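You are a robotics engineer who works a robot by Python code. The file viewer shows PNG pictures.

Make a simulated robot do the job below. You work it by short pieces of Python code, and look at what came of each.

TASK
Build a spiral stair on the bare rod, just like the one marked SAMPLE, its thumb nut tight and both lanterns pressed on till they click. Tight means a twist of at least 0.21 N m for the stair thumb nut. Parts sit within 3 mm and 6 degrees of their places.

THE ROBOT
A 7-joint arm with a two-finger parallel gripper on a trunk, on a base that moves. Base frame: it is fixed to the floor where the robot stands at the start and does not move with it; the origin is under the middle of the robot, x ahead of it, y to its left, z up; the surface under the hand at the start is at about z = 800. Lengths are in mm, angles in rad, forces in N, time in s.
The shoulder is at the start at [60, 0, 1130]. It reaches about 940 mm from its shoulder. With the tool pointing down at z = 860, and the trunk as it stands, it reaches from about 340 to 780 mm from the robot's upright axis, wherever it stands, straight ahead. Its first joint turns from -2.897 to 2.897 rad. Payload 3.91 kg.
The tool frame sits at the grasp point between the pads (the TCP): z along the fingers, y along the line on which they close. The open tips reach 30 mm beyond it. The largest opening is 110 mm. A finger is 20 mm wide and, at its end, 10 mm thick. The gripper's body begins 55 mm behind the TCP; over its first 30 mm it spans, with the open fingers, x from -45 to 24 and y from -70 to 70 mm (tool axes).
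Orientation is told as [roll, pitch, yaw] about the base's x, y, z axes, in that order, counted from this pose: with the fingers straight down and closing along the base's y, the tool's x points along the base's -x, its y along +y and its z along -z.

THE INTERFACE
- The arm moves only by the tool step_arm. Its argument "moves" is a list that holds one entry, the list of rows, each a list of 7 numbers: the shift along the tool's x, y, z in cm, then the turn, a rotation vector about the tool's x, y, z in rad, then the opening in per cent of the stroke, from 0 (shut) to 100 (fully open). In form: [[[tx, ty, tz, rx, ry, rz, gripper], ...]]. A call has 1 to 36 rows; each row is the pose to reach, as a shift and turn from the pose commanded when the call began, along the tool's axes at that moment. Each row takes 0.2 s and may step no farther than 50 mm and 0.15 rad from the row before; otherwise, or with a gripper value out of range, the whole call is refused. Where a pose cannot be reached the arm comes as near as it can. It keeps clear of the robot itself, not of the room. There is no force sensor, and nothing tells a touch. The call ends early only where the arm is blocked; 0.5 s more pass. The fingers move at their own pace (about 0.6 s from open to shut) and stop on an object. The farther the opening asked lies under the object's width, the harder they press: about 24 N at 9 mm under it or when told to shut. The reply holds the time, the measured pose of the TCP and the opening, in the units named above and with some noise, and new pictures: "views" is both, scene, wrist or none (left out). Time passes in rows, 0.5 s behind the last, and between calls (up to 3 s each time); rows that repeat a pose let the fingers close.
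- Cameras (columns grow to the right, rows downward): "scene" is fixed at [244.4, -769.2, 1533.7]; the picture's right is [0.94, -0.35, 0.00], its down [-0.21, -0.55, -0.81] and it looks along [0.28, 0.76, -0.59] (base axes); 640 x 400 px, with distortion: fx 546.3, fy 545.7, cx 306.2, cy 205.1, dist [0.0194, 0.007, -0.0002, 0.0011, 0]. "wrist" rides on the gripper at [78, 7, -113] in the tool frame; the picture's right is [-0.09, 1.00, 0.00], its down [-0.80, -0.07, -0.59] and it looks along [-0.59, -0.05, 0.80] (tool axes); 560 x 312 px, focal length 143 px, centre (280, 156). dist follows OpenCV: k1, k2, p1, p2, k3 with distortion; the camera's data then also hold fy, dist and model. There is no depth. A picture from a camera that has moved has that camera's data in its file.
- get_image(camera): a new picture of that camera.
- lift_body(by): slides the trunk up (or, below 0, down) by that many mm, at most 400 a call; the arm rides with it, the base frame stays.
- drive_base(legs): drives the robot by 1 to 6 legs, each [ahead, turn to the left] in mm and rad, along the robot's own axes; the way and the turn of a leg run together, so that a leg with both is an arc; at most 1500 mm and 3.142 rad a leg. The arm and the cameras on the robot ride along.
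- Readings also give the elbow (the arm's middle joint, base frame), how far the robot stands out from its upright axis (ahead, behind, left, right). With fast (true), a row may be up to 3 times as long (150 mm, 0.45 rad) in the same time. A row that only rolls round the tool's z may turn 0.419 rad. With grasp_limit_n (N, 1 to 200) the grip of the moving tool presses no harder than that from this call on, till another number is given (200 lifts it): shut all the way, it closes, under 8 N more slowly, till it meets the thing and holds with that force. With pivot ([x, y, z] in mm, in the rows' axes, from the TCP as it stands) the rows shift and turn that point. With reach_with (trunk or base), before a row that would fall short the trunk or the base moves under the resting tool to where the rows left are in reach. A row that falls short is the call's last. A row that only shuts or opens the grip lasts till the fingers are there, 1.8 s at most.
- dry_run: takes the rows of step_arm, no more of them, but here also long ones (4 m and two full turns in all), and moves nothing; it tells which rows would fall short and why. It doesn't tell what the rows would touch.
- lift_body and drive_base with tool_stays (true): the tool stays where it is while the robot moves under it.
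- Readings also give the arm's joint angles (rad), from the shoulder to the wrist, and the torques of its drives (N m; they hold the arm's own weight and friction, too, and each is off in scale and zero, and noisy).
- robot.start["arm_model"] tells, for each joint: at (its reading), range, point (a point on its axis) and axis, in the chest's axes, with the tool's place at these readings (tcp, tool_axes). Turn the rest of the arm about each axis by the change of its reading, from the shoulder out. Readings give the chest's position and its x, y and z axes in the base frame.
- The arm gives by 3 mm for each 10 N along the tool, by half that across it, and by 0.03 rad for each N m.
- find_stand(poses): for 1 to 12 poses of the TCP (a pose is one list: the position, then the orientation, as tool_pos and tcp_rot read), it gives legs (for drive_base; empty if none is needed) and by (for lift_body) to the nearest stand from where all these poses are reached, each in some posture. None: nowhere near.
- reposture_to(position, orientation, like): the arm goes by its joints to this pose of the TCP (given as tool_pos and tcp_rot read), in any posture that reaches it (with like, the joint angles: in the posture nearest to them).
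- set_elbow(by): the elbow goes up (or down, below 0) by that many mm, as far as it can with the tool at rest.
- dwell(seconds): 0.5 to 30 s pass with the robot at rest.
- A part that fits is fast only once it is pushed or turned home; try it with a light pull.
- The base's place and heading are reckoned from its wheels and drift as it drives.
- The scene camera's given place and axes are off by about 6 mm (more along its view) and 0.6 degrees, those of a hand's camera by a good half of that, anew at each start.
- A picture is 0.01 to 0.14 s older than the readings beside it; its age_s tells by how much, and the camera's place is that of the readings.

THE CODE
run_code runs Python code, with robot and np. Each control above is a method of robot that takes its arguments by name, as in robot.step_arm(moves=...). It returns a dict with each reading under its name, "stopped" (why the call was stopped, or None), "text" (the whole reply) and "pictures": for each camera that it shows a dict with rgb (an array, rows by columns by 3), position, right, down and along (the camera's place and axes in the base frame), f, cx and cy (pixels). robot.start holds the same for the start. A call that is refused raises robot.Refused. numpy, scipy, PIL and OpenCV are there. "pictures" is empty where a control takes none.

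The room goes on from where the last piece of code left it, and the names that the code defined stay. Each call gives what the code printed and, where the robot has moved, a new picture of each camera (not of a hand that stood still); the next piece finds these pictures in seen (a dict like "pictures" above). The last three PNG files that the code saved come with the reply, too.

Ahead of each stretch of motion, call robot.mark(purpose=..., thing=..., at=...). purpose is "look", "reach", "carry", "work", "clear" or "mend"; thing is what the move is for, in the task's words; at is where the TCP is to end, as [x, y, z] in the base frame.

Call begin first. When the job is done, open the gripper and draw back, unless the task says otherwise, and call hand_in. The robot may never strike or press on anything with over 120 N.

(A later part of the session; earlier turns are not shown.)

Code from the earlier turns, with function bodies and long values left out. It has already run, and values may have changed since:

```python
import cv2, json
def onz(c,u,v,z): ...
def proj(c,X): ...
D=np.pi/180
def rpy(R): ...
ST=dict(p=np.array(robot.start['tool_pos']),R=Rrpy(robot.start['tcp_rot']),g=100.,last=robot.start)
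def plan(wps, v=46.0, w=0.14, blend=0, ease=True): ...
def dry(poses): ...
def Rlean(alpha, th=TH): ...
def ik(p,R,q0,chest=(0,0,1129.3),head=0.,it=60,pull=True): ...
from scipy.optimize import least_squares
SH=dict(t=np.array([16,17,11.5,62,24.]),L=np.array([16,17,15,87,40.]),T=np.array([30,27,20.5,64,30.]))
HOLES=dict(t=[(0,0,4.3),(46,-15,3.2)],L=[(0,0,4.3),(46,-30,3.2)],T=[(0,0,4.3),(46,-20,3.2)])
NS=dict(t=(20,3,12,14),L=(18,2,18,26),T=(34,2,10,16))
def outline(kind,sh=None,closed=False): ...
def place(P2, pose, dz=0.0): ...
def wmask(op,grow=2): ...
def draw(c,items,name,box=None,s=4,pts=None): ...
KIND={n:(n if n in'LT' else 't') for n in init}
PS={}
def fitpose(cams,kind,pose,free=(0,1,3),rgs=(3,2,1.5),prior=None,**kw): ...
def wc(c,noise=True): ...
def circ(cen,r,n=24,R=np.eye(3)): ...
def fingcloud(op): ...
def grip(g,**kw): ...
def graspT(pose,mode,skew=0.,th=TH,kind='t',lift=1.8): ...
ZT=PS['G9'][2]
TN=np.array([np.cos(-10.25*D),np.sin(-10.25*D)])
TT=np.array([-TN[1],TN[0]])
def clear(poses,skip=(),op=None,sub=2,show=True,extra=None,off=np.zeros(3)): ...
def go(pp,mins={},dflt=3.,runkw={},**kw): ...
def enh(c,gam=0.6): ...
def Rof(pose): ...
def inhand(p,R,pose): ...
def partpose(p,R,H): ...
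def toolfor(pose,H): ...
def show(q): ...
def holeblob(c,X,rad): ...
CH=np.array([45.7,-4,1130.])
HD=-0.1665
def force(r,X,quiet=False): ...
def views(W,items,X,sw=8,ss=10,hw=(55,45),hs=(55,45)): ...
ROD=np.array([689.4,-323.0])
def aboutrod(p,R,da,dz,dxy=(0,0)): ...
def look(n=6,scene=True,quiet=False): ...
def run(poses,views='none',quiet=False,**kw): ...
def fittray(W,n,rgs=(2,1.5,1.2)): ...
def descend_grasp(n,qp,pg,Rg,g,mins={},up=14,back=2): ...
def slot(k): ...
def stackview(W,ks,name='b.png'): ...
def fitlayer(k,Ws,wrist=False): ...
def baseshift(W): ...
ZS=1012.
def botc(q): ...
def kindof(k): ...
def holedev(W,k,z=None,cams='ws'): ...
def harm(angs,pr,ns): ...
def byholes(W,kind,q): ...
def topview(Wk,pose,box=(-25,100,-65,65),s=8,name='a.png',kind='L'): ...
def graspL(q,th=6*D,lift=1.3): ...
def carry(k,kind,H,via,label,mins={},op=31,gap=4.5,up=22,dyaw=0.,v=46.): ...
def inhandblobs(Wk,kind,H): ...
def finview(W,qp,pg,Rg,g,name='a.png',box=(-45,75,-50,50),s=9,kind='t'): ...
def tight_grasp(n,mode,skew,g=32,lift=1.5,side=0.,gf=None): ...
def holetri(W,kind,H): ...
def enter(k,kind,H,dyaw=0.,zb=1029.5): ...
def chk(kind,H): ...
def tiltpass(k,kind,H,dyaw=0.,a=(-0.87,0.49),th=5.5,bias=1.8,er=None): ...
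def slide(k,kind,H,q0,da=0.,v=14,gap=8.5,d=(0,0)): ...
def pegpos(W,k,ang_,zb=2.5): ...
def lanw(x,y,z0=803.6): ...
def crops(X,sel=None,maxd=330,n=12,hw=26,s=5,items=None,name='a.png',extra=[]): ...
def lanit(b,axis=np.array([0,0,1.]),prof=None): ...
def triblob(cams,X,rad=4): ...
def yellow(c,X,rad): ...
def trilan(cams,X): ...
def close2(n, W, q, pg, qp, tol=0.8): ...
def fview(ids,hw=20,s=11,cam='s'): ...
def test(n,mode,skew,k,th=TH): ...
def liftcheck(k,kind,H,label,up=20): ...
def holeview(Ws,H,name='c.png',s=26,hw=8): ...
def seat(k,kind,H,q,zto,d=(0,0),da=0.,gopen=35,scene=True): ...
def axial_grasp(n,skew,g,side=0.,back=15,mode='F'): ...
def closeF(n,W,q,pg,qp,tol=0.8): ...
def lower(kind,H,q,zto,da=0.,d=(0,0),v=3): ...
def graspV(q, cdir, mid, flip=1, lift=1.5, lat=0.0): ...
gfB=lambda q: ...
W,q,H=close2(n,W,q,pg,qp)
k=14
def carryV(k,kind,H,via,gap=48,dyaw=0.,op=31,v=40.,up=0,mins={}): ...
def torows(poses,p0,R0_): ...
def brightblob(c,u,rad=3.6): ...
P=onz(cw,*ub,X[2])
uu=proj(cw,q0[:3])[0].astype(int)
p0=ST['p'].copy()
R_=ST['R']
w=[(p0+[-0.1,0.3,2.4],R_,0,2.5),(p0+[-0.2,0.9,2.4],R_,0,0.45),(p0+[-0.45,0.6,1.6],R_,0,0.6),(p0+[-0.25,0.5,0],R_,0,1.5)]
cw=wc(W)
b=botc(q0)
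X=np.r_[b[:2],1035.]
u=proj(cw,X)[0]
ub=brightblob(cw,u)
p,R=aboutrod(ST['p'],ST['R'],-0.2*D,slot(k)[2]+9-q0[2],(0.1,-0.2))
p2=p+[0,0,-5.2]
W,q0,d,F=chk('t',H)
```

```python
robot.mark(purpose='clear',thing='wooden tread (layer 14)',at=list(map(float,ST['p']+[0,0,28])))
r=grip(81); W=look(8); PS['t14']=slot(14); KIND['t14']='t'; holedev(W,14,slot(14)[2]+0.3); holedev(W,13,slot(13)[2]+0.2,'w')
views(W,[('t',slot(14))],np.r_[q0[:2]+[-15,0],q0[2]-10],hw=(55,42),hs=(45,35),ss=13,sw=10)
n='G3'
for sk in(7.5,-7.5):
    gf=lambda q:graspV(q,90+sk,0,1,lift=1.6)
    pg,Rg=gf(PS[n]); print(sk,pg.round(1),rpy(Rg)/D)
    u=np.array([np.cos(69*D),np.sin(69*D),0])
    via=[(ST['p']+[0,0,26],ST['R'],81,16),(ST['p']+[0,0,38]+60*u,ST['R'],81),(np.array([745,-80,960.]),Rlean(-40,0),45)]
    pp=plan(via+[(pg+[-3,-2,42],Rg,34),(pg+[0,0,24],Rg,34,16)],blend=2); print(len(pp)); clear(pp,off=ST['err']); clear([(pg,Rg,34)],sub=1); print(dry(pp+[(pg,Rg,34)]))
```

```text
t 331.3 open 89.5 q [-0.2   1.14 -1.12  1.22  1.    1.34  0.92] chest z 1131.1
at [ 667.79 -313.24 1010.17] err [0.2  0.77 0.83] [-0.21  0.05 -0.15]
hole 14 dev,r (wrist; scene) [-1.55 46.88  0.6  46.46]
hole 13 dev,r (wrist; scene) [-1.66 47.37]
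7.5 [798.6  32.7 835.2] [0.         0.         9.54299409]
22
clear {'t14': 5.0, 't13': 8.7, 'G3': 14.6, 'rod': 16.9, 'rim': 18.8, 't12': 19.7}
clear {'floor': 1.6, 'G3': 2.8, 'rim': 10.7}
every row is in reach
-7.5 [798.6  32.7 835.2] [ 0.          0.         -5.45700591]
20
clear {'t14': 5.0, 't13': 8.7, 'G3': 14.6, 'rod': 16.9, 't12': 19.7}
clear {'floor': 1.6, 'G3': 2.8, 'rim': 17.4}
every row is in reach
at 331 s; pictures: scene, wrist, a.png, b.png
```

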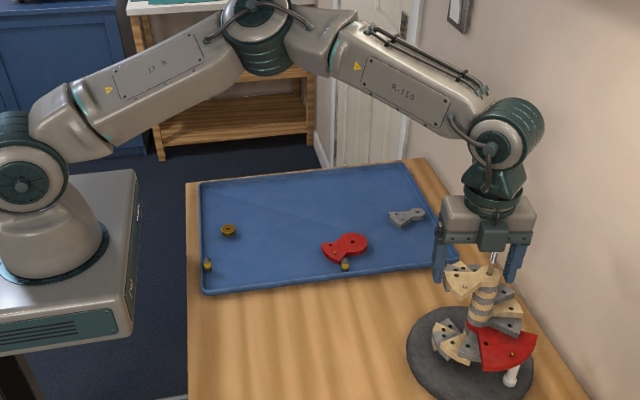

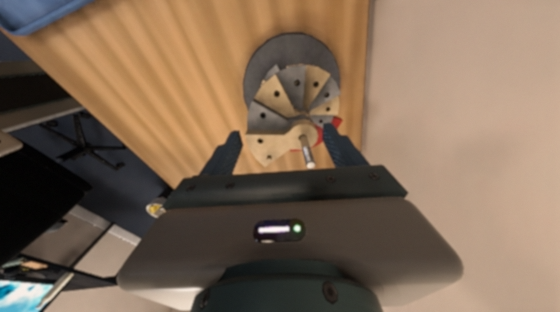

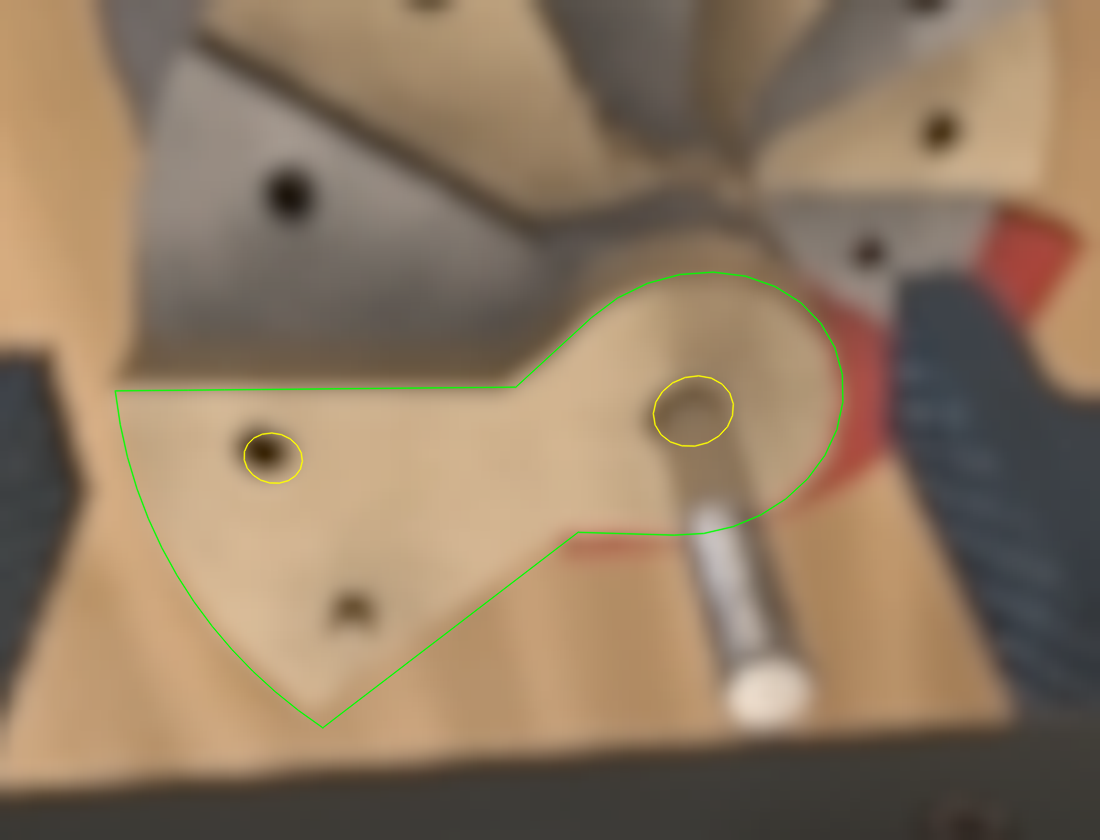

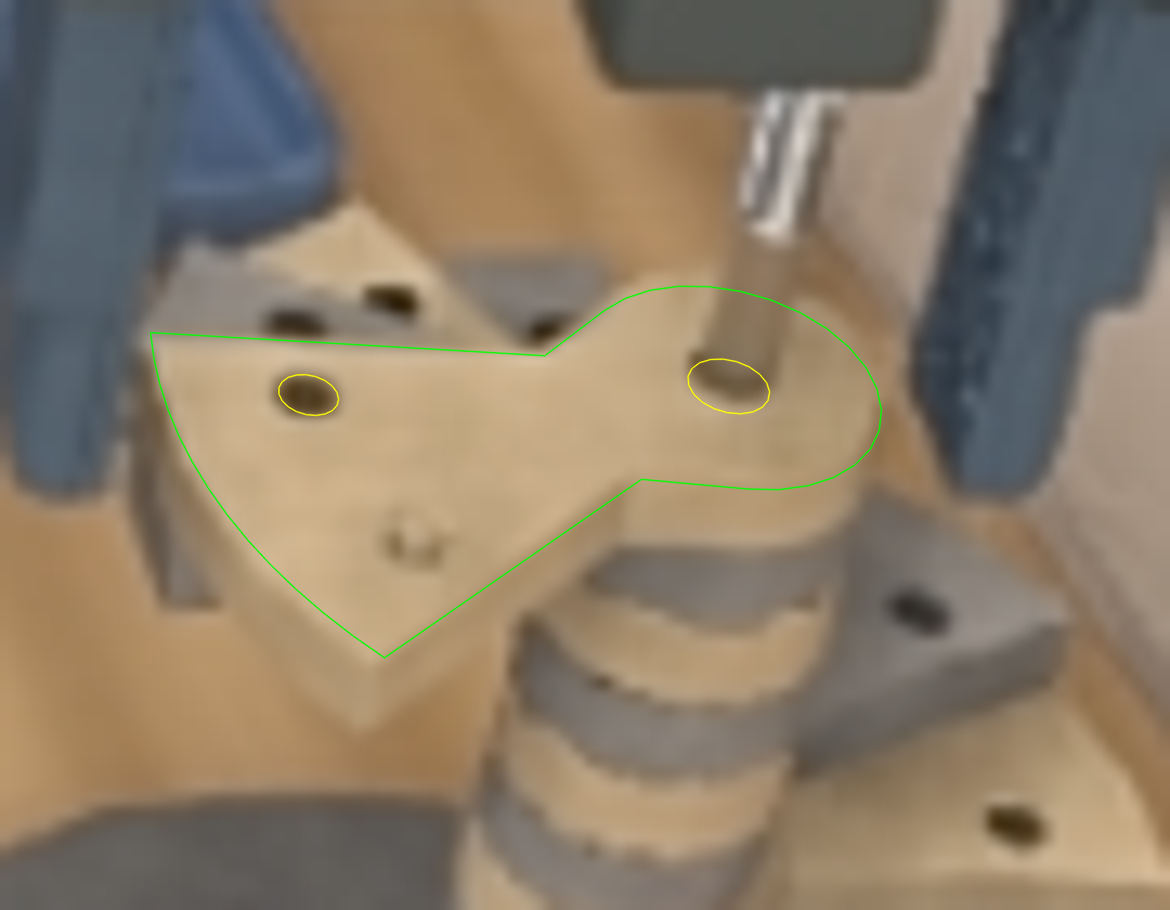

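```python
sk=-7.5; gf=lambda q:graspV(q,90+sk,0,1,lift=1.6); pg,Rg=gf(PS[n])
via=[(ST['p']+[0,0,26],ST['R'],81,16),(ST['p']+[0,0,38]+60*u,ST['R'],81),(np.array([745,-80,960.]),Rlean(-40,0),45)]
pp=plan(via+[(pg+[-3,-2,42],Rg,35),(pg+[0,0,24],Rg,35,16)],blend=2)
robot.mark(purpose='reach',thing='grey tread (layer 15)',at=list(map(float,pg)))
r=go(pp,off=ST['err']); W=look(); qp=fittray(W,n); qh=byholes(W,'t',qp)
stackview(W,[12,13,14]); fitlayer(14,[W]); holedev(W,14,slot(14)[2]+0.2,'s')
pg,Rg=gf(qp); finview(W,qp,pg,Rg,35,box=(-45,80,-50,50),s=8)
```

```text
clear {'t14': 5.0, 't13': 8.7, 'G3': 14.7, 'rod': 16.9, 't12': 19.7}
t 336.0 open 38.5 q [-0.52  1.38 -0.78  0.84  0.85  1.17 -0.16] chest z 1133.3
at [798.02  35.1  857.39] err [-0.55  2.43 -1.8 ] [0.02 0.04 0.11]
G3 [798.05  33.23 815.59 182.18] moved [-0.53  0.55  0.    0.14] 0.19 46
by holes [798.16  33.12 815.59] 182.08 r 45.74
scene: layer 14 dz 1.36 dyaw 0.88 0.33 84
layer 14 hub off [-0.24  1.1 ] dyaw 1.0 peg r 46.03 peg dev -0.41 0.31 85
hole 14 dev,r (wrist; scene) [ 0.41 46.47]
at 336 s; pictures: scene, wrist, b.png, a.png
```

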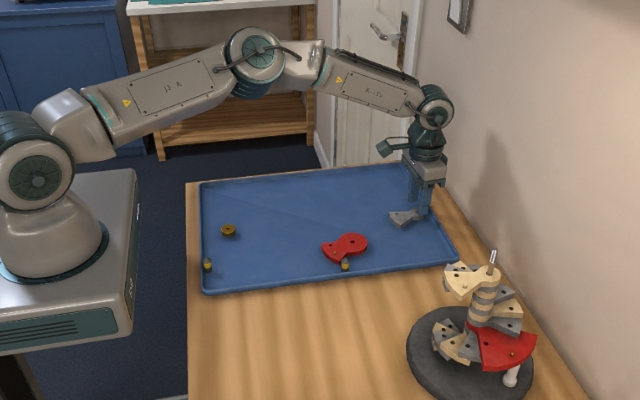

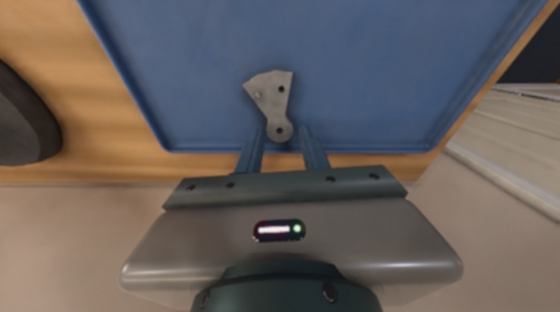

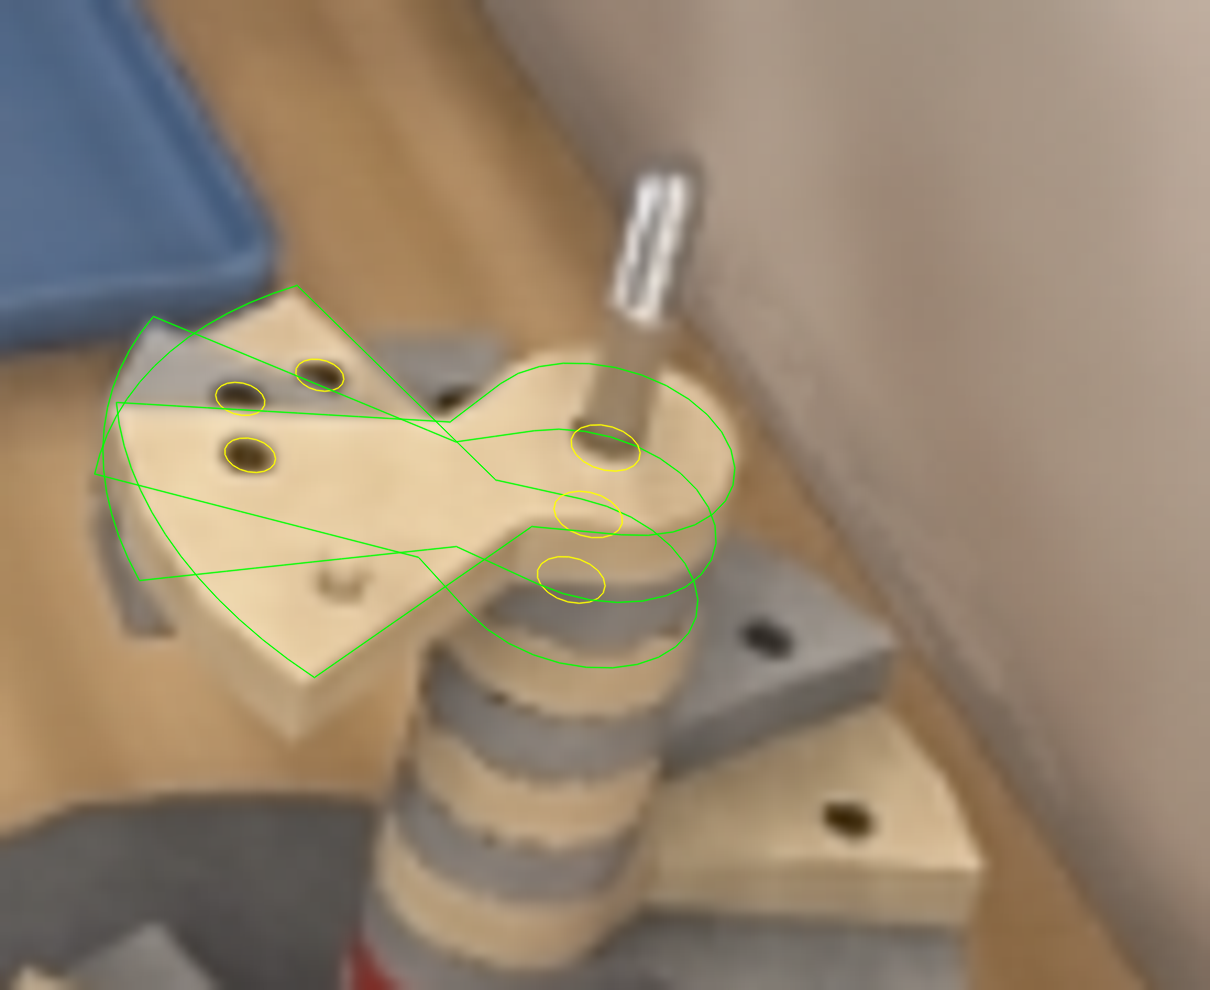

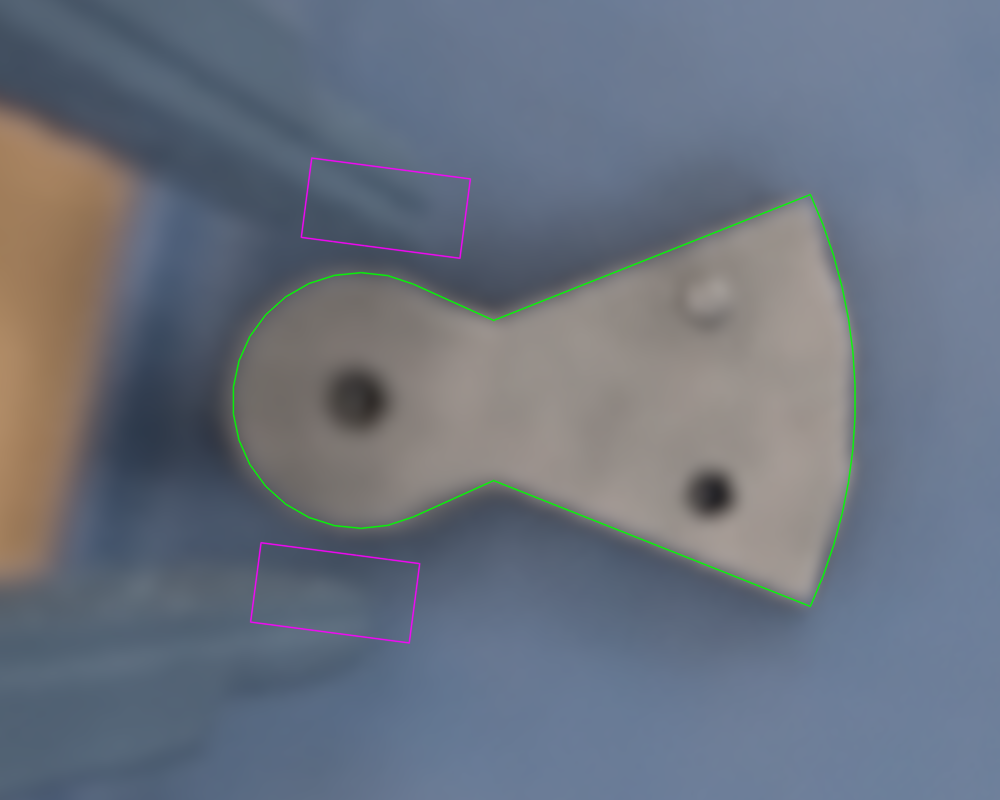

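```python
qp=(qp+qh)/2; pg,Rg=gf(qp); ST['err']=np.array([-0.3,1.6,-0.8])
W,q=descend_grasp(n,qp,pg,Rg,35,back=0,up=13); force(ST['last'],pg)
finview(W,q,W['p'],W['R'],W['op']/1.1,box=(-45,80,-50,50),s=8)
```

```text
clear {'floor': 1.6, 'G3': 3.4, 'rim': 17.9}
t 337.1 open 38.5 q [-0.5   1.42 -0.77  0.82  0.85  1.14 -0.16] chest z 1133.3
at [797.54  32.31 834.66] err [-0.87  0.74 -1.33] [0.05 0.05 0.1 ]
off target [-0.57 -0.86 -0.53]
G3 [797.72  32.37 815.59 182.24] moved [-0.39 -0.81  0.    0.11] 0.29 39
F on hand [-0.2 -0.2 -0.1] dtau [ 0.   -0.48  0.38  0.05  0.06 -0.04  0.  ]
at 337 s; pictures: scene, wrist, a.png
```

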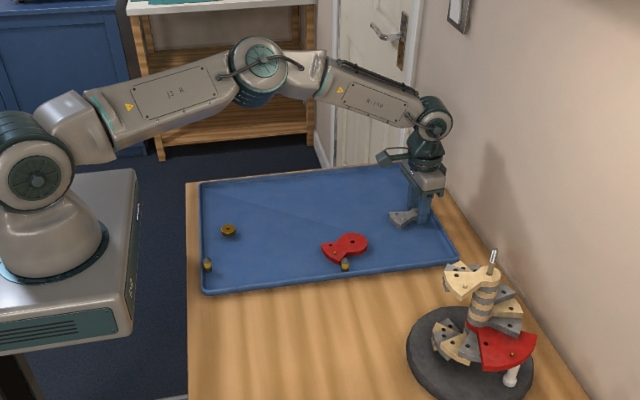

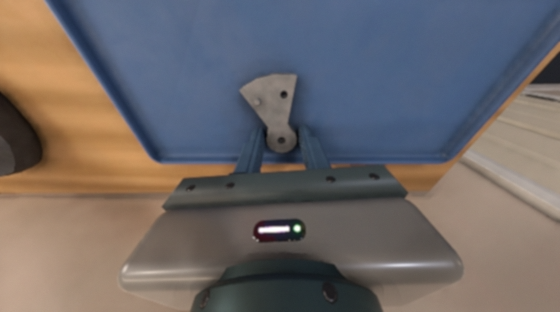

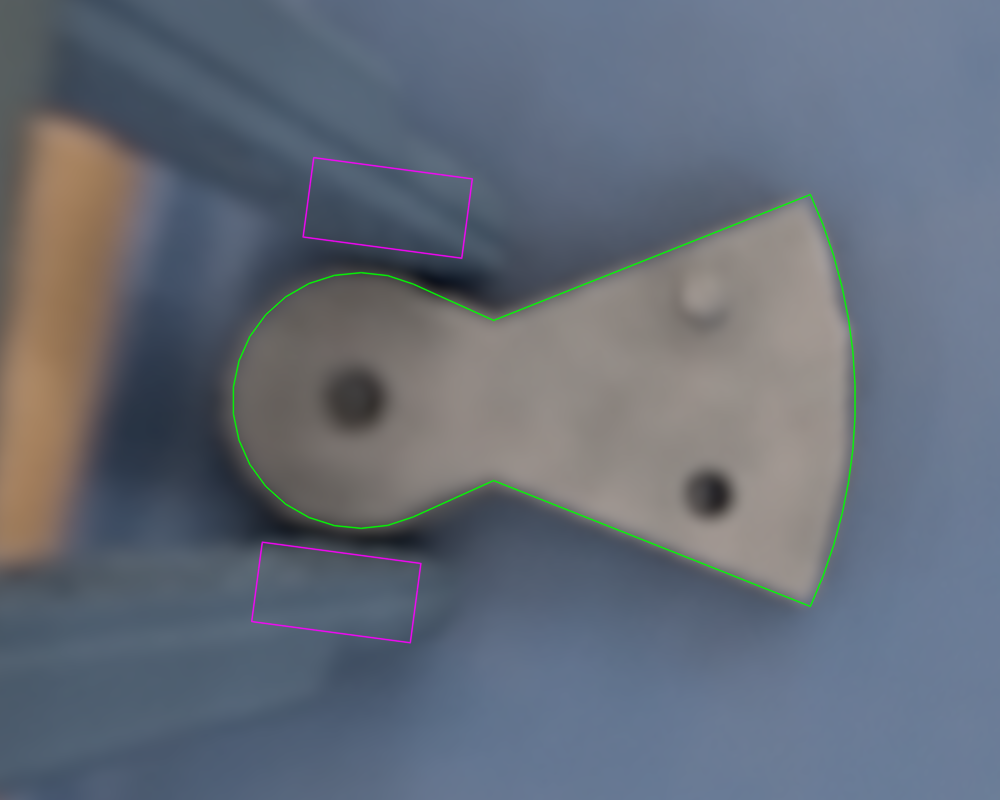

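```python
W,q,H=close2(n,W,q,pg,qp); b0=inhandblobs(W,'t',H); print(b0); op=W['op']; k=15
del PS['G3']
robot.mark(purpose='carry',thing='grey tread (layer 15)',at=list(map(float,toolfor(slot(k),H)[0])))
p0=ST['p'].copy()
r=go(plan([(p0+[-3,-2,20],ST['R'],0,12)],blend=1),{'floor':0.5},op=op); W=look(); b1=inhandblobs(W,'t',H); print(W['op'],b1); holetri(W,'t',H)
qq=partpose(W['p'],W['R'],H); views(W,[('t',qq)],place(np.array([[22.,0]]),qq)[0],hw=(50,50),hs=(45,35),ss=12)
```

```text
centre by [0.18 0.06 0.53]
t 337.7 open 30.5 q [-0.5   1.42 -0.77  0.82  0.86  1.14 -0.16] chest z 1133.4
at [797.86  32.69 834.85] err [-0.55  1.12 -1.14] [0.1  0.01 0.11]
by holes [798.26  32.59 815.59] 181.93 r 46.04
[798.01  32.77 815.59 182.19]
H [-0.27 -0.01 19.26] corner z 804.85
[-0.04  0.16  0.02  0.26]
clear {'floor': 4.8, 'rim': 18.0}
t 338.8 open 30.5 q [-0.52  1.37 -0.77  0.87  0.84  1.15 -0.18] chest z 1133.3
at [794.32  31.5  855.72] err [-1.08  1.92 -0.26] [0.08 0.01 0.09]
30.5 [-0.01  0.28  0.01  0.51]
hole off by H: radial -0.52, turn -0.05 deg, droop 0.29 deg [-0.   0.2 -0.8  0.1]
at 339 s; pictures: scene, wrist, a.png, b.png
```

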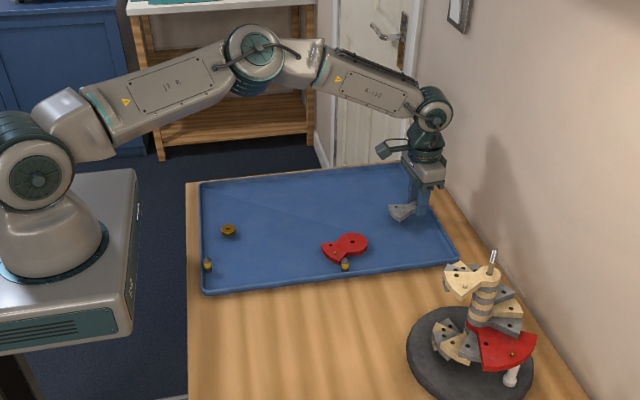

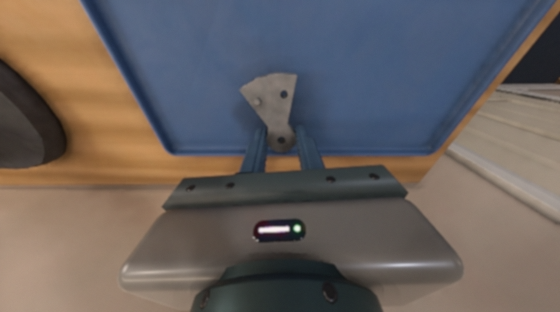

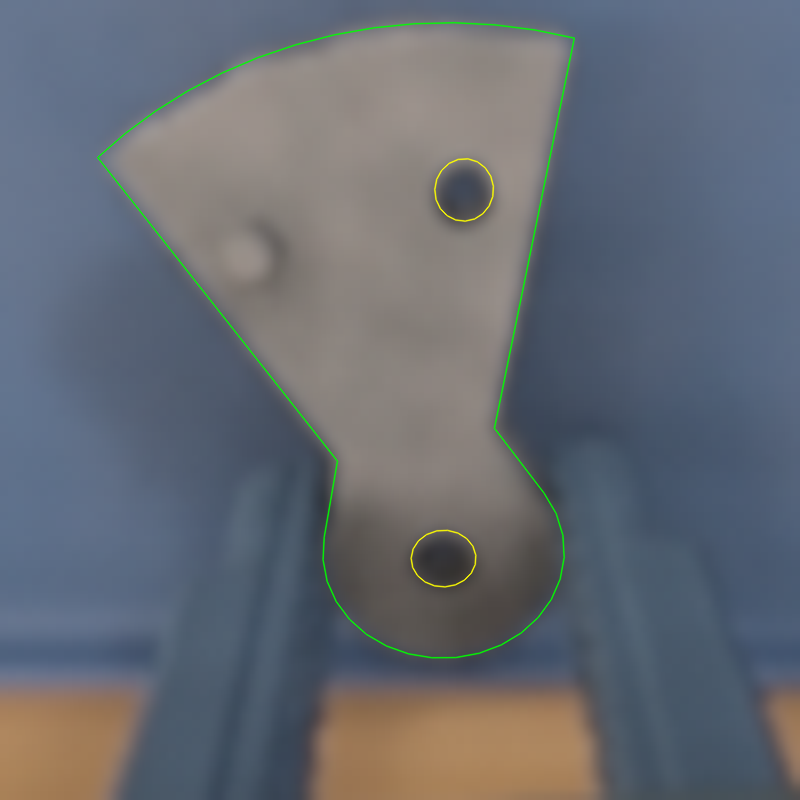

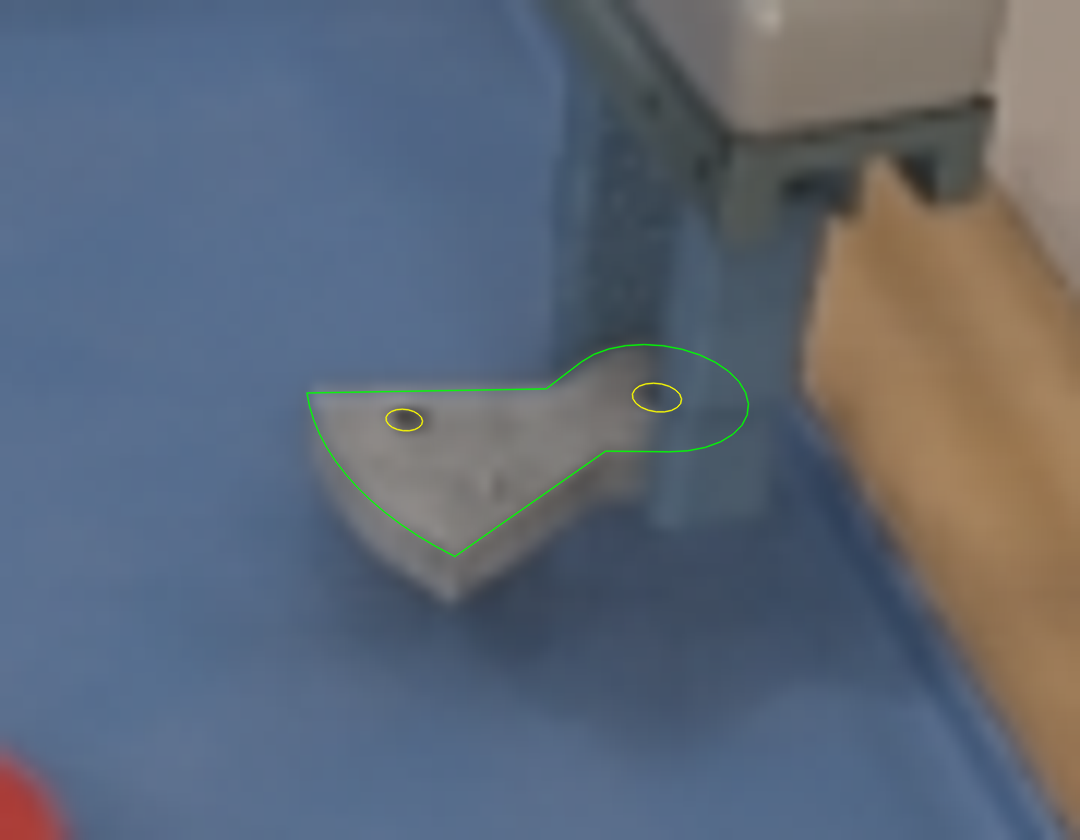

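```python
H=(H[0],H[1]+[-0.2,0,0]); RO=np.array([-0.2,0.6]); dy=0.1*D
via=[(np.array([770,-25,930.]),Rlean(0,0),0),(np.array([715,-215,1085.]),Rlean(14,0),0)]
W,q0=carry(k,'t',H,via,'grey tread (layer 15)',dyaw=dy,up=0,gap=5)
print(W['op'],inhandblobs(W,'t',H)); holetri(W,'t',H)
def stackoff(W,ks,dz=0.2):
    cw=wc(W); out=[]
    for k_ in ks:
        s=slot(k_); an=s[3]+HOLES[kindof(k_)][1][1]*D; X=np.r_[ROD+46*np.array([np.cos(an),np.sin(an)]),s[2]+dz]
        P=onz(cw,*holeblob(cw,X,3.4),X[2]); out.append(P[:2]-X[:2]); print(k_,round(an/D)%360,(P[:2]-X[:2]).round(2))
    return np.array(out)
stackoff(W,[14,13,12,11,10])
views(W,[('t',q0),('t',slot(14)),('t',slot(13)),circ(np.r_[ROD,ZS],4)],place(np.array([[22.,0]]),q0)[0]-[0,0,10],hw=(55,52),hs=(45,40),ss=12)
```

```text
held-rod 21.0 rows 14
clear {'rod': 12.7}
t 342.0 open 0.0 q [-0.02  0.99 -0.8   1.    0.66  1.38 -1.13] chest z 1129.2
at [ 688.68 -323.19 1070.92] err [-0.17 -0.13  0.26] [ 0.12  0.1  -0.06]
by H [ 689.1  -322.99 1051.66  205.74   -0.15   -0.04]
0.0 [-6.07 -0.74  0.46 -2.68]
hole off by H: radial 2.24, turn -0.22 deg, droop -0.60 deg [-0.3  0.2 -0.9 -0.1]
14 161 [-1.    1.23]
13 131 [-0.71  1.32]
12 101 [-0.86  1.04]
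11 71 [-1.24  0.92]
10 41 [-1.08  0.12]
at 342 s; pictures: scene, wrist, a.png, b.png
```

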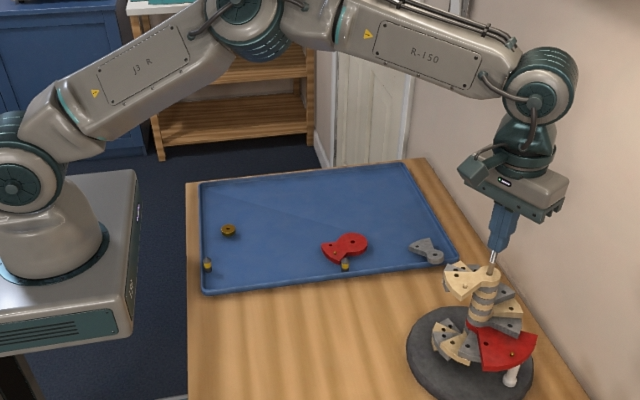

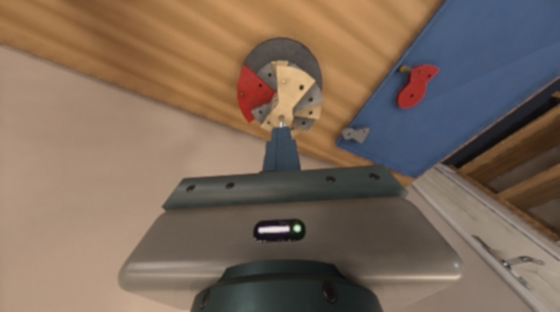

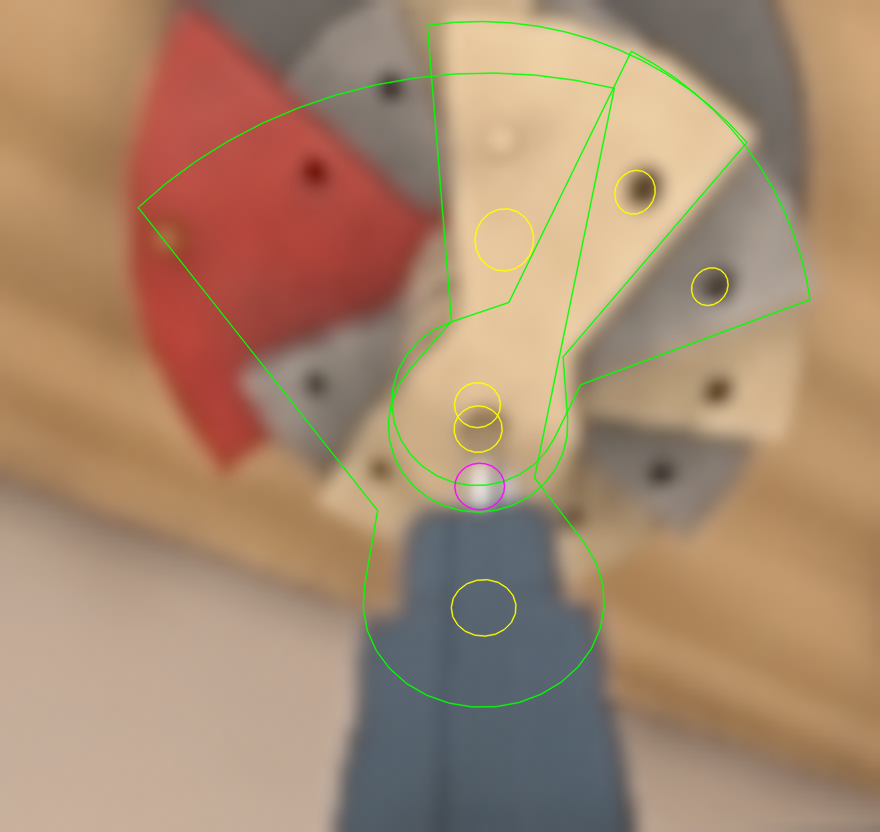

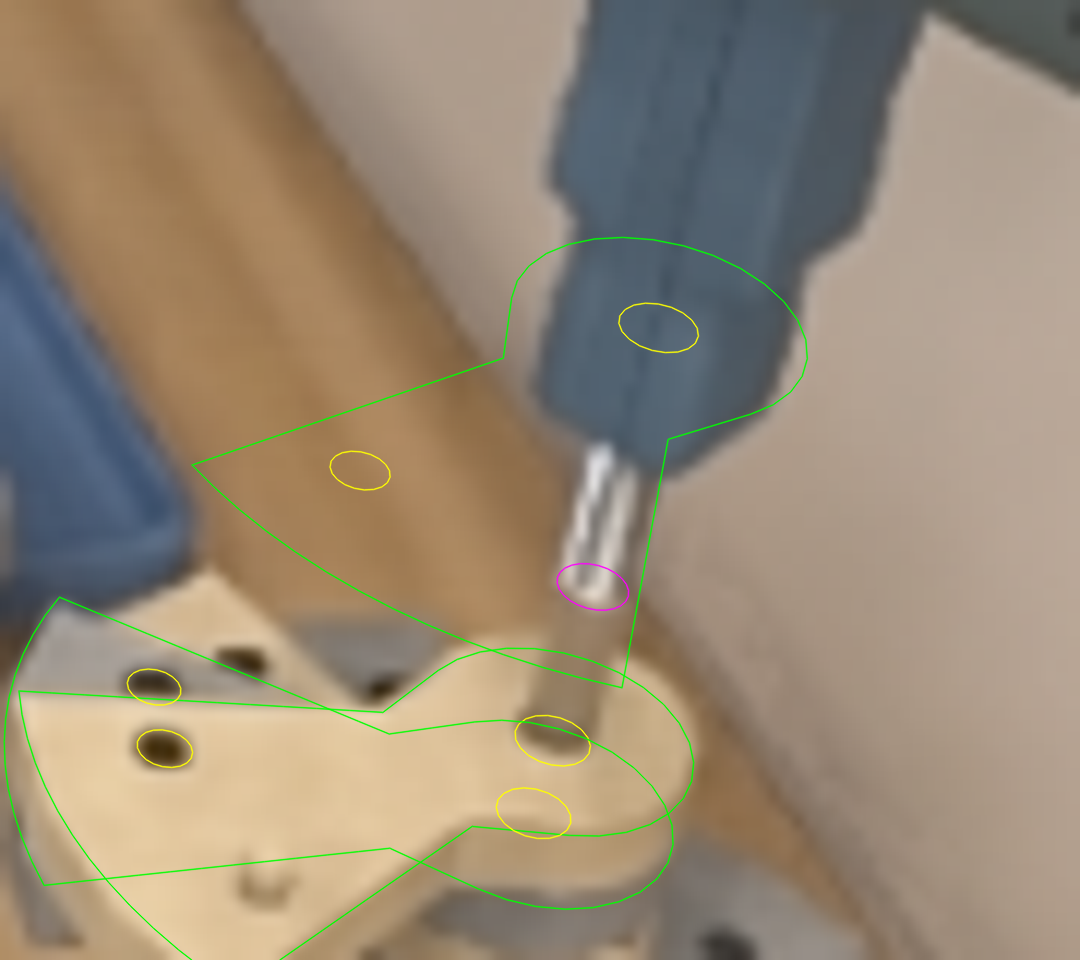

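```python
W=look(12); cw=wc(W); cs=wc(W['scene'])
draw(enh(cs,0.8),[],'a.png',(395,225,470,280),16)
draw(enh(cw,0.8),[],'b.png',(325,110,390,160),16)
print(onz(cs,434,256,ZT),onz(cs,419,247,ZT))
```

```text
at [ 688.68 -323.19 1070.92] err [-0.17 -0.13  0.26] [ 0.12  0.1  -0.06]
[ 758.48229013 -102.93355996  815.58808133] [744.80653792 -69.04743684 815.58808133]
at 342 s; pictures: a.png, b.png
```

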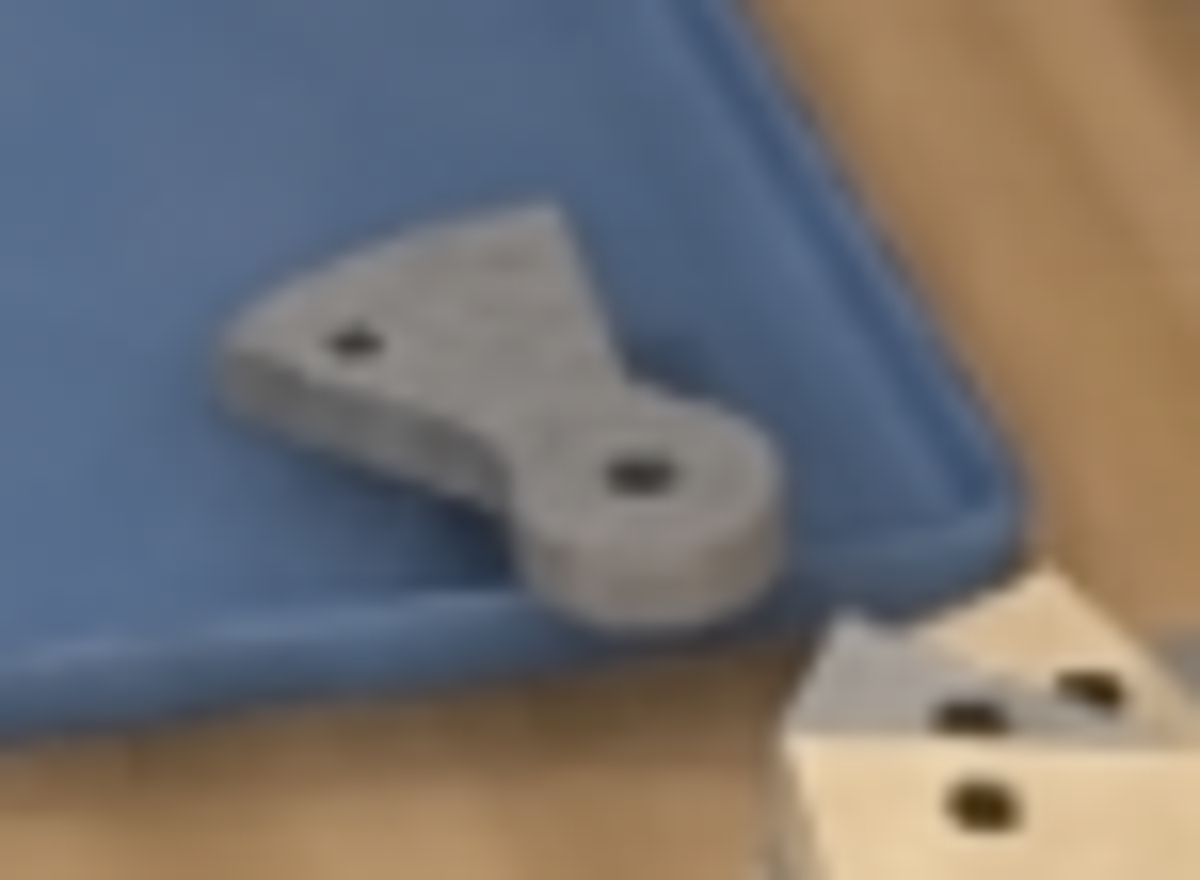

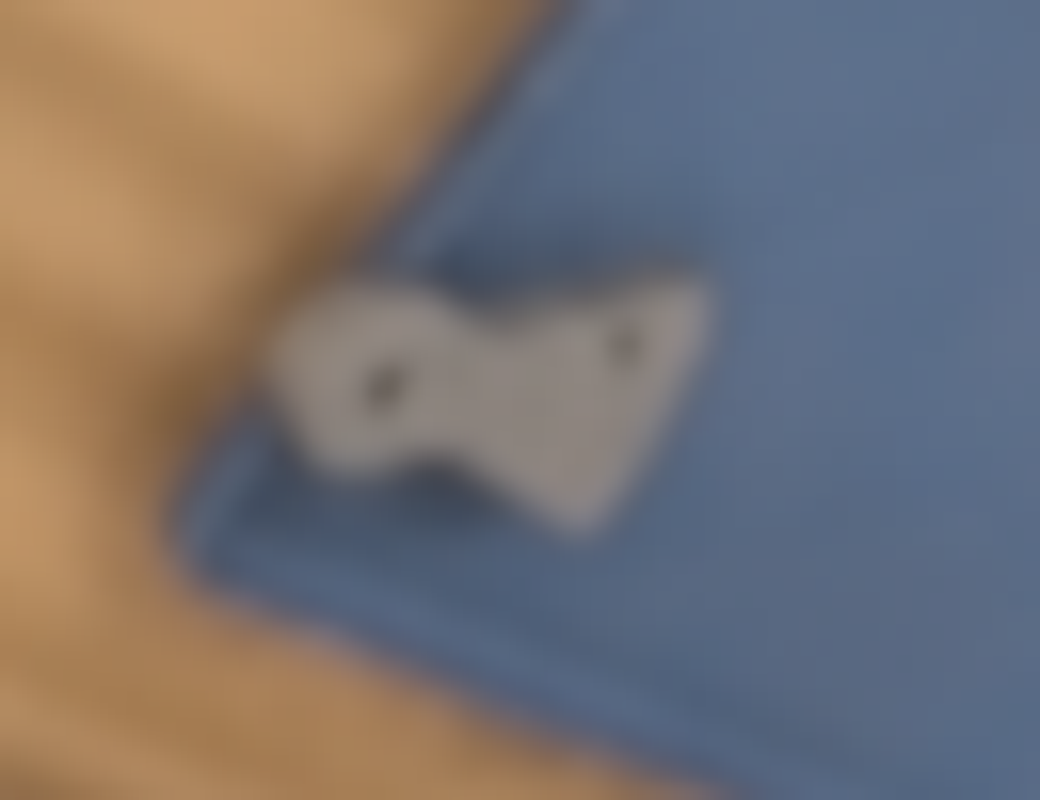

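```python
SH['f']=SH['t']; NS['f']=NS['t']; HOLES['f']=[(0,0,4.3),(46,15,3.2)]
hubs=(395+640/16,225+476/16); hol=(395+353/16,225+343/16); hubw=(325+384/16,110+387/16); holw=(325+622/16,110+345/16)
A=least_squares(lambda X:np.r_[proj(cs,X)[0]-hubs,proj(cw,X)[0]-hubw],[755,-105,826]).x
B=least_squares(lambda X:np.r_[proj(cs,X)[0]-hol,proj(cw,X)[0]-holw],[735,-65,818]).x
print(A,B,np.linalg.norm(A-B),np.arctan2(*(B-A)[1::-1])/D)
```

```text
[ 751.95508771 -113.22266737  829.82080078] [738.25473585 -71.05635605 821.09464081] 45.186760441715165 107.99961504601688
at 342 s; pictures: none, as the robot has not moved
```

```python
q=np.r_[752,-113,828.5,93*D,0,9*D]
qf,e,nn=fitpose([(cs,np.zeros((400,640),bool)),(cw,wmask(0))],'f',q,free=(0,1,2,3,4,5),rgs=(2.5,2,1.5,1.2),thr=3); print(show(qf),e,nn)
draw(enh(cs,0.8),[('f',qf)],'a.png',(395,225,470,280),16); draw(enh(cw,0.8),[('f',qf)],'b.png',(325,110,390,160),16)
P=place(np.array([[46*np.cos(15*D),-46*np.sin(15*D)],[53.7,31],[53.7,-31],[0,0],[-16,0]]),qf,-12); print(P.round(1),(P[:,:2]@TT).round(1),(P[:,:2]@TN).round(1))
```

```text
[ 751.17 -113.56  831.03   92.34   -5.4    11.87] 0.23521936884319242 119
[[ 762.9  -71.9  811.3]
 [ 719.9  -65.   805.4]
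 [ 781.6  -61.9  811.2]
 [ 752.4 -116.   819.3]
 [ 752.9 -131.6  822.6]] [65.  64.1 78.2 19.8  4.4] [763.5 720.  780.1 761.  764.3]
at 342 s; pictures: a.png, b.png
```

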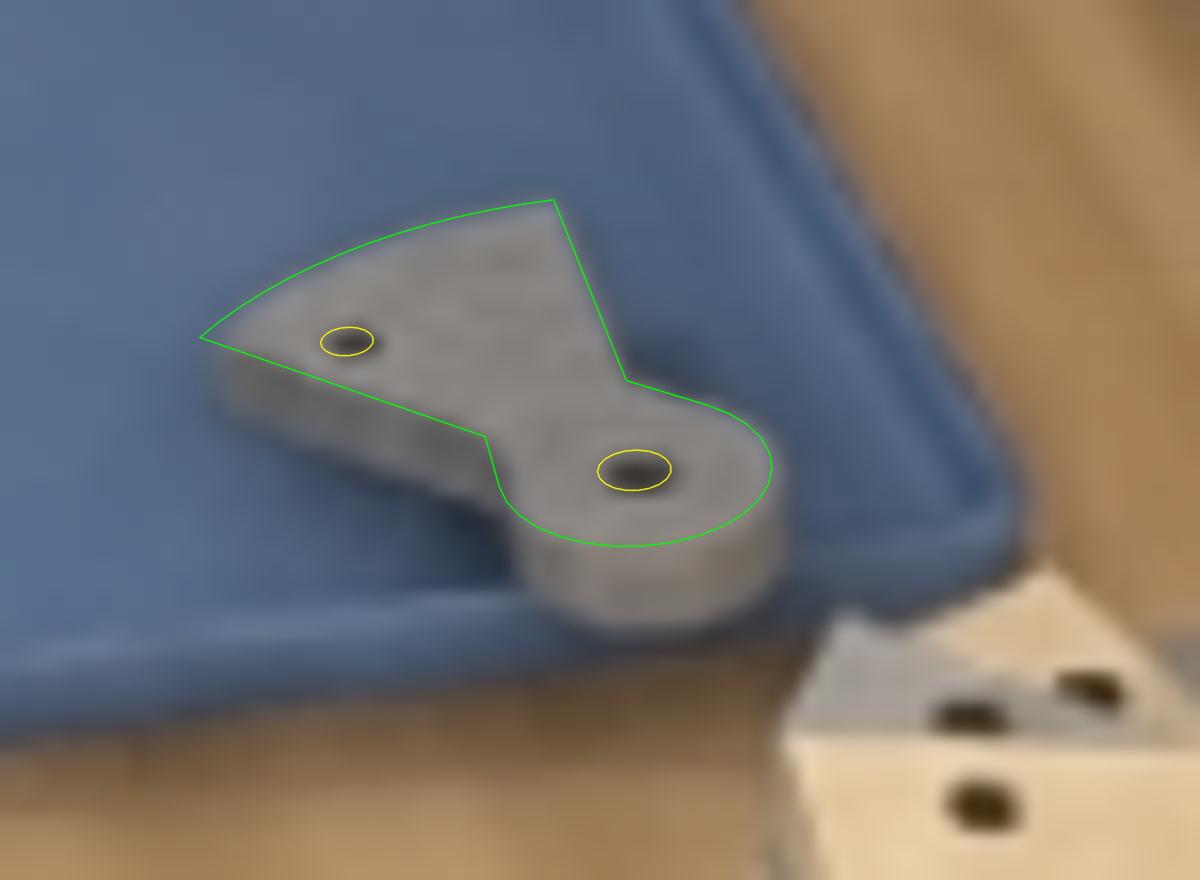

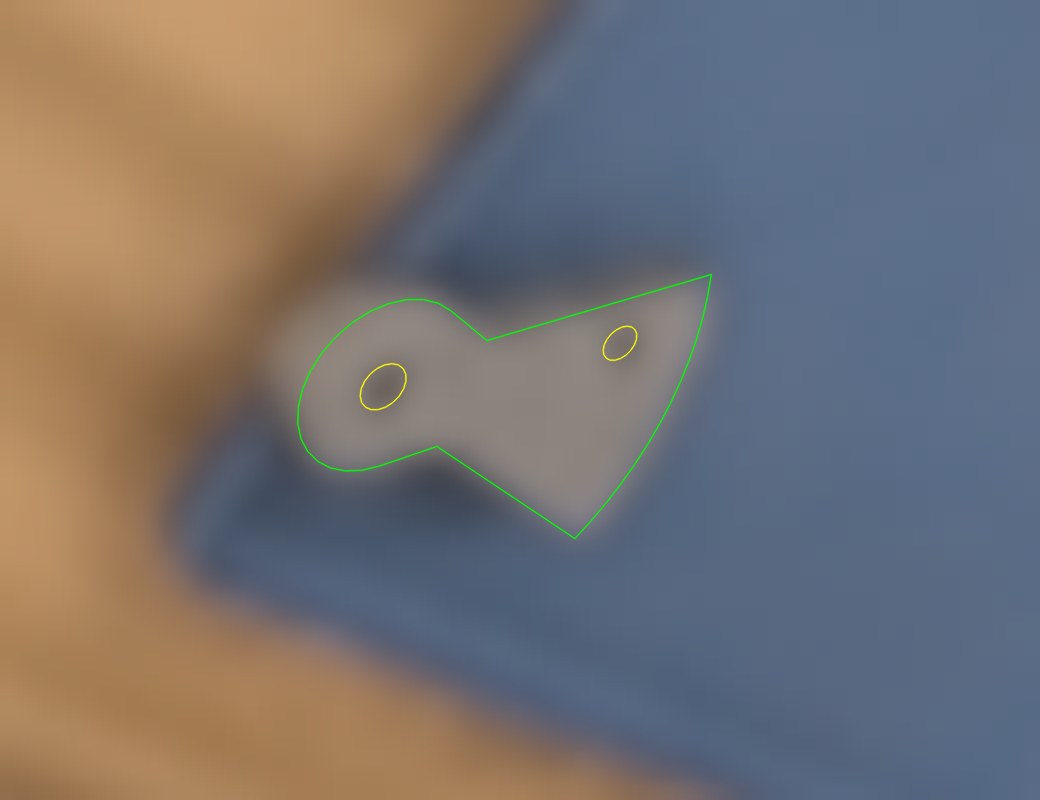

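```python
qf[2]-=1.5; qf[:2]+=[0.3,0]
PH=np.array([0,0,23.3])   # hub centre in the tool frame
def gflip(q,sk=-7.5,th=36*D):
    R=Rof(q)@Rlean(180+sk,th); c=place(np.zeros((1,2)),q,-6)[0]; return c-R@PH,R
def dpart(P,q):
    Q=(P-q[:3])@Rof(q); poly=outline('t',closed=True)[0].astype(np.float32)
    a=np.array([-cv2.pointPolygonTest(poly,(float(x),float(y)),True) for x,y,_ in Q]); b=np.maximum(Q[:,2],-12-Q[:,2])
    return np.where((a<0)&(b<0),np.maximum(a,b),np.hypot(np.maximum(a,0),np.maximum(b,0))).min()
pg,Rg=gflip(qf); print(pg.round(1),(-Rg[:,2]).round(2),Rg[:,1].round(2))
pre=pg-32*Rg[:,2]
pp=plan([(ST['p']+[3,25,14],ST['R'],10,20),(np.array([735,-200,1060.]),Rlean(-30,5*D),38),(np.array([748,-148,930.]),Rg,38),(pre,Rg,38,25)],blend=2)
print(len(pp)); clear(pp+[(pg,Rg,38)],off=ST['err']); print(dpart(fingcloud(41.8)@Rg.T+pg,qf))
AL=-95.2; av=np.array([np.cos((AL+180)*D),np.sin((AL+180)*D),0]); E=np.array([660,70,803.6])
def flippose(phi,thw,dz=0.):   # tread pitch phi (deg), edge on the floor at E, hand lean thw (deg)
    b=(phi-90)*D; up=np.array([0,0,1.]); c=E+62*(np.cos(b)*up+np.sin(b)*av)+6*(np.sin(b)*up-np.cos(b)*av)+[0,0,dz]; R=Rlean(AL,thw*D); return c-R@PH,R
rest=[(pg,Rg,38),(pg+[0,0,30],Rg,0),(np.array([720,-30,885.]),Rlean(AL,-10*D),0),(*flippose(100,-64,12),0),(*flippose(100,-64),0),(*flippose(125,-50),0),(*flippose(150,-28),0),(*flippose(177,0),0)]
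hub=E+62*av; pF,RF=graspT(np.r_[hub[:2],ZT,(AL-7.5)*D],'F',7.5,lift=1.5); rest+=[(pF,RF,35),(pF+[0,0,40],RF,0),(np.array([660,-130,1000.]),Rlean(-125),0),(np.array([660,-260,1085.]),Rlean(-145),0)]
Hh=inhand(pF,RF,np.r_[hub[:2],ZT,(AL-7.5)*D]); rest+=[(*toolfor(np.r_[ROD,1060,slot(15)[3]],Hh),0),(*toolfor(slot(15),Hh),0)]
print(dry(pp[::2]+rest))
q=np.array(ST['last']['joint angles']); sv=dict(ST); ST.update(p=pp[-1][0],R=pp[-1][1]); dense=plan(rest,v=25,w=0.1); ST.update(sv)
for i,(p,R,g) in enumerate(pp+dense):
    q,e1,e2=ik(p,R,q,CH,HD,pull=False)
    if i%5==0 or i==len(pp+dense)-1: print(i,p.round(0),q.round(2),round(e1,1))
```

```text
[ 748.8 -124.3  844.7] [-0.14 -0.41  0.9 ] [ 0.99 -0.08  0.12]
21
clear {'rim': 0.6, 'floor': 6.5, 'rod': 7.2}
4.9686351477948785
every row is in reach
0 [ 689. -319. 1073.] [-0.04  0.99 -0.8   1.01  0.66  1.37 -1.12] 0.0
5 [ 715. -245. 1071.] [-0.17  1.02 -0.88  0.99  0.71  1.45 -0.56] 0.0
10 [ 738. -187. 1028.] [-0.21  1.12 -0.89  0.94  0.88  1.52  0.12] 0.0
15 [ 746. -157.  953.] [-0.2   1.17 -0.82  1.09  1.15  1.4   0.59] 0.0
20 [ 744. -138.  873.] [-0.21  1.26 -0.75  1.18  1.29  1.26  0.65] 0.0
25 [740. -94. 878.] [-0.41  1.23 -0.84  1.28  1.21  1.14  0.78] 0.0
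30 [716. -20. 885.] [-0.8   1.32 -1.09  1.34  0.95  1.07  1.19] 0.0
35 [685.  46. 887.] [-1.08  1.55 -1.29  1.27  0.7   1.2   1.57] 0.0
40 [663. 102. 875.] [-1.17  1.72 -1.37  1.1   0.55  1.42  1.77] 0.0
45 [665. 129. 862.] [-1.16  1.5  -1.21  1.29  0.81  1.21  1.61] 0.0
50 [666. 131. 839.] [-1.01  1.3  -0.97  1.48  1.13  1.01  1.25] 0.0
55 [665. 124. 835.] [-0.74  1.17 -0.72  1.59  1.45  1.06  0.79] 0.0
60 [664. 109. 879.] [-0.58  1.09 -0.63  1.64  1.54  1.24  0.63] 0.0
65 [662.  -1. 935.] [-0.46  0.98 -0.73  1.75  1.53  1.29  0.67] 0.0
70 [ 660. -111.  991.] [-0.33  0.9  -0.83  1.75  1.5   1.34  0.78] 0.0
75 [ 660. -216. 1056.] [-0.21  0.85 -0.93  1.67  1.48  1.36  0.99] 0.0
80 [ 678. -326. 1076.] [ 0.01  0.95 -0.94  1.4   1.51  1.42  1.16] 0.0
83 [ 679. -330. 1018.] [ 0.03  1.03 -0.89  1.41  1.57  1.38  1.08] 0.0
at 342 s; pictures: scene, wrist
```

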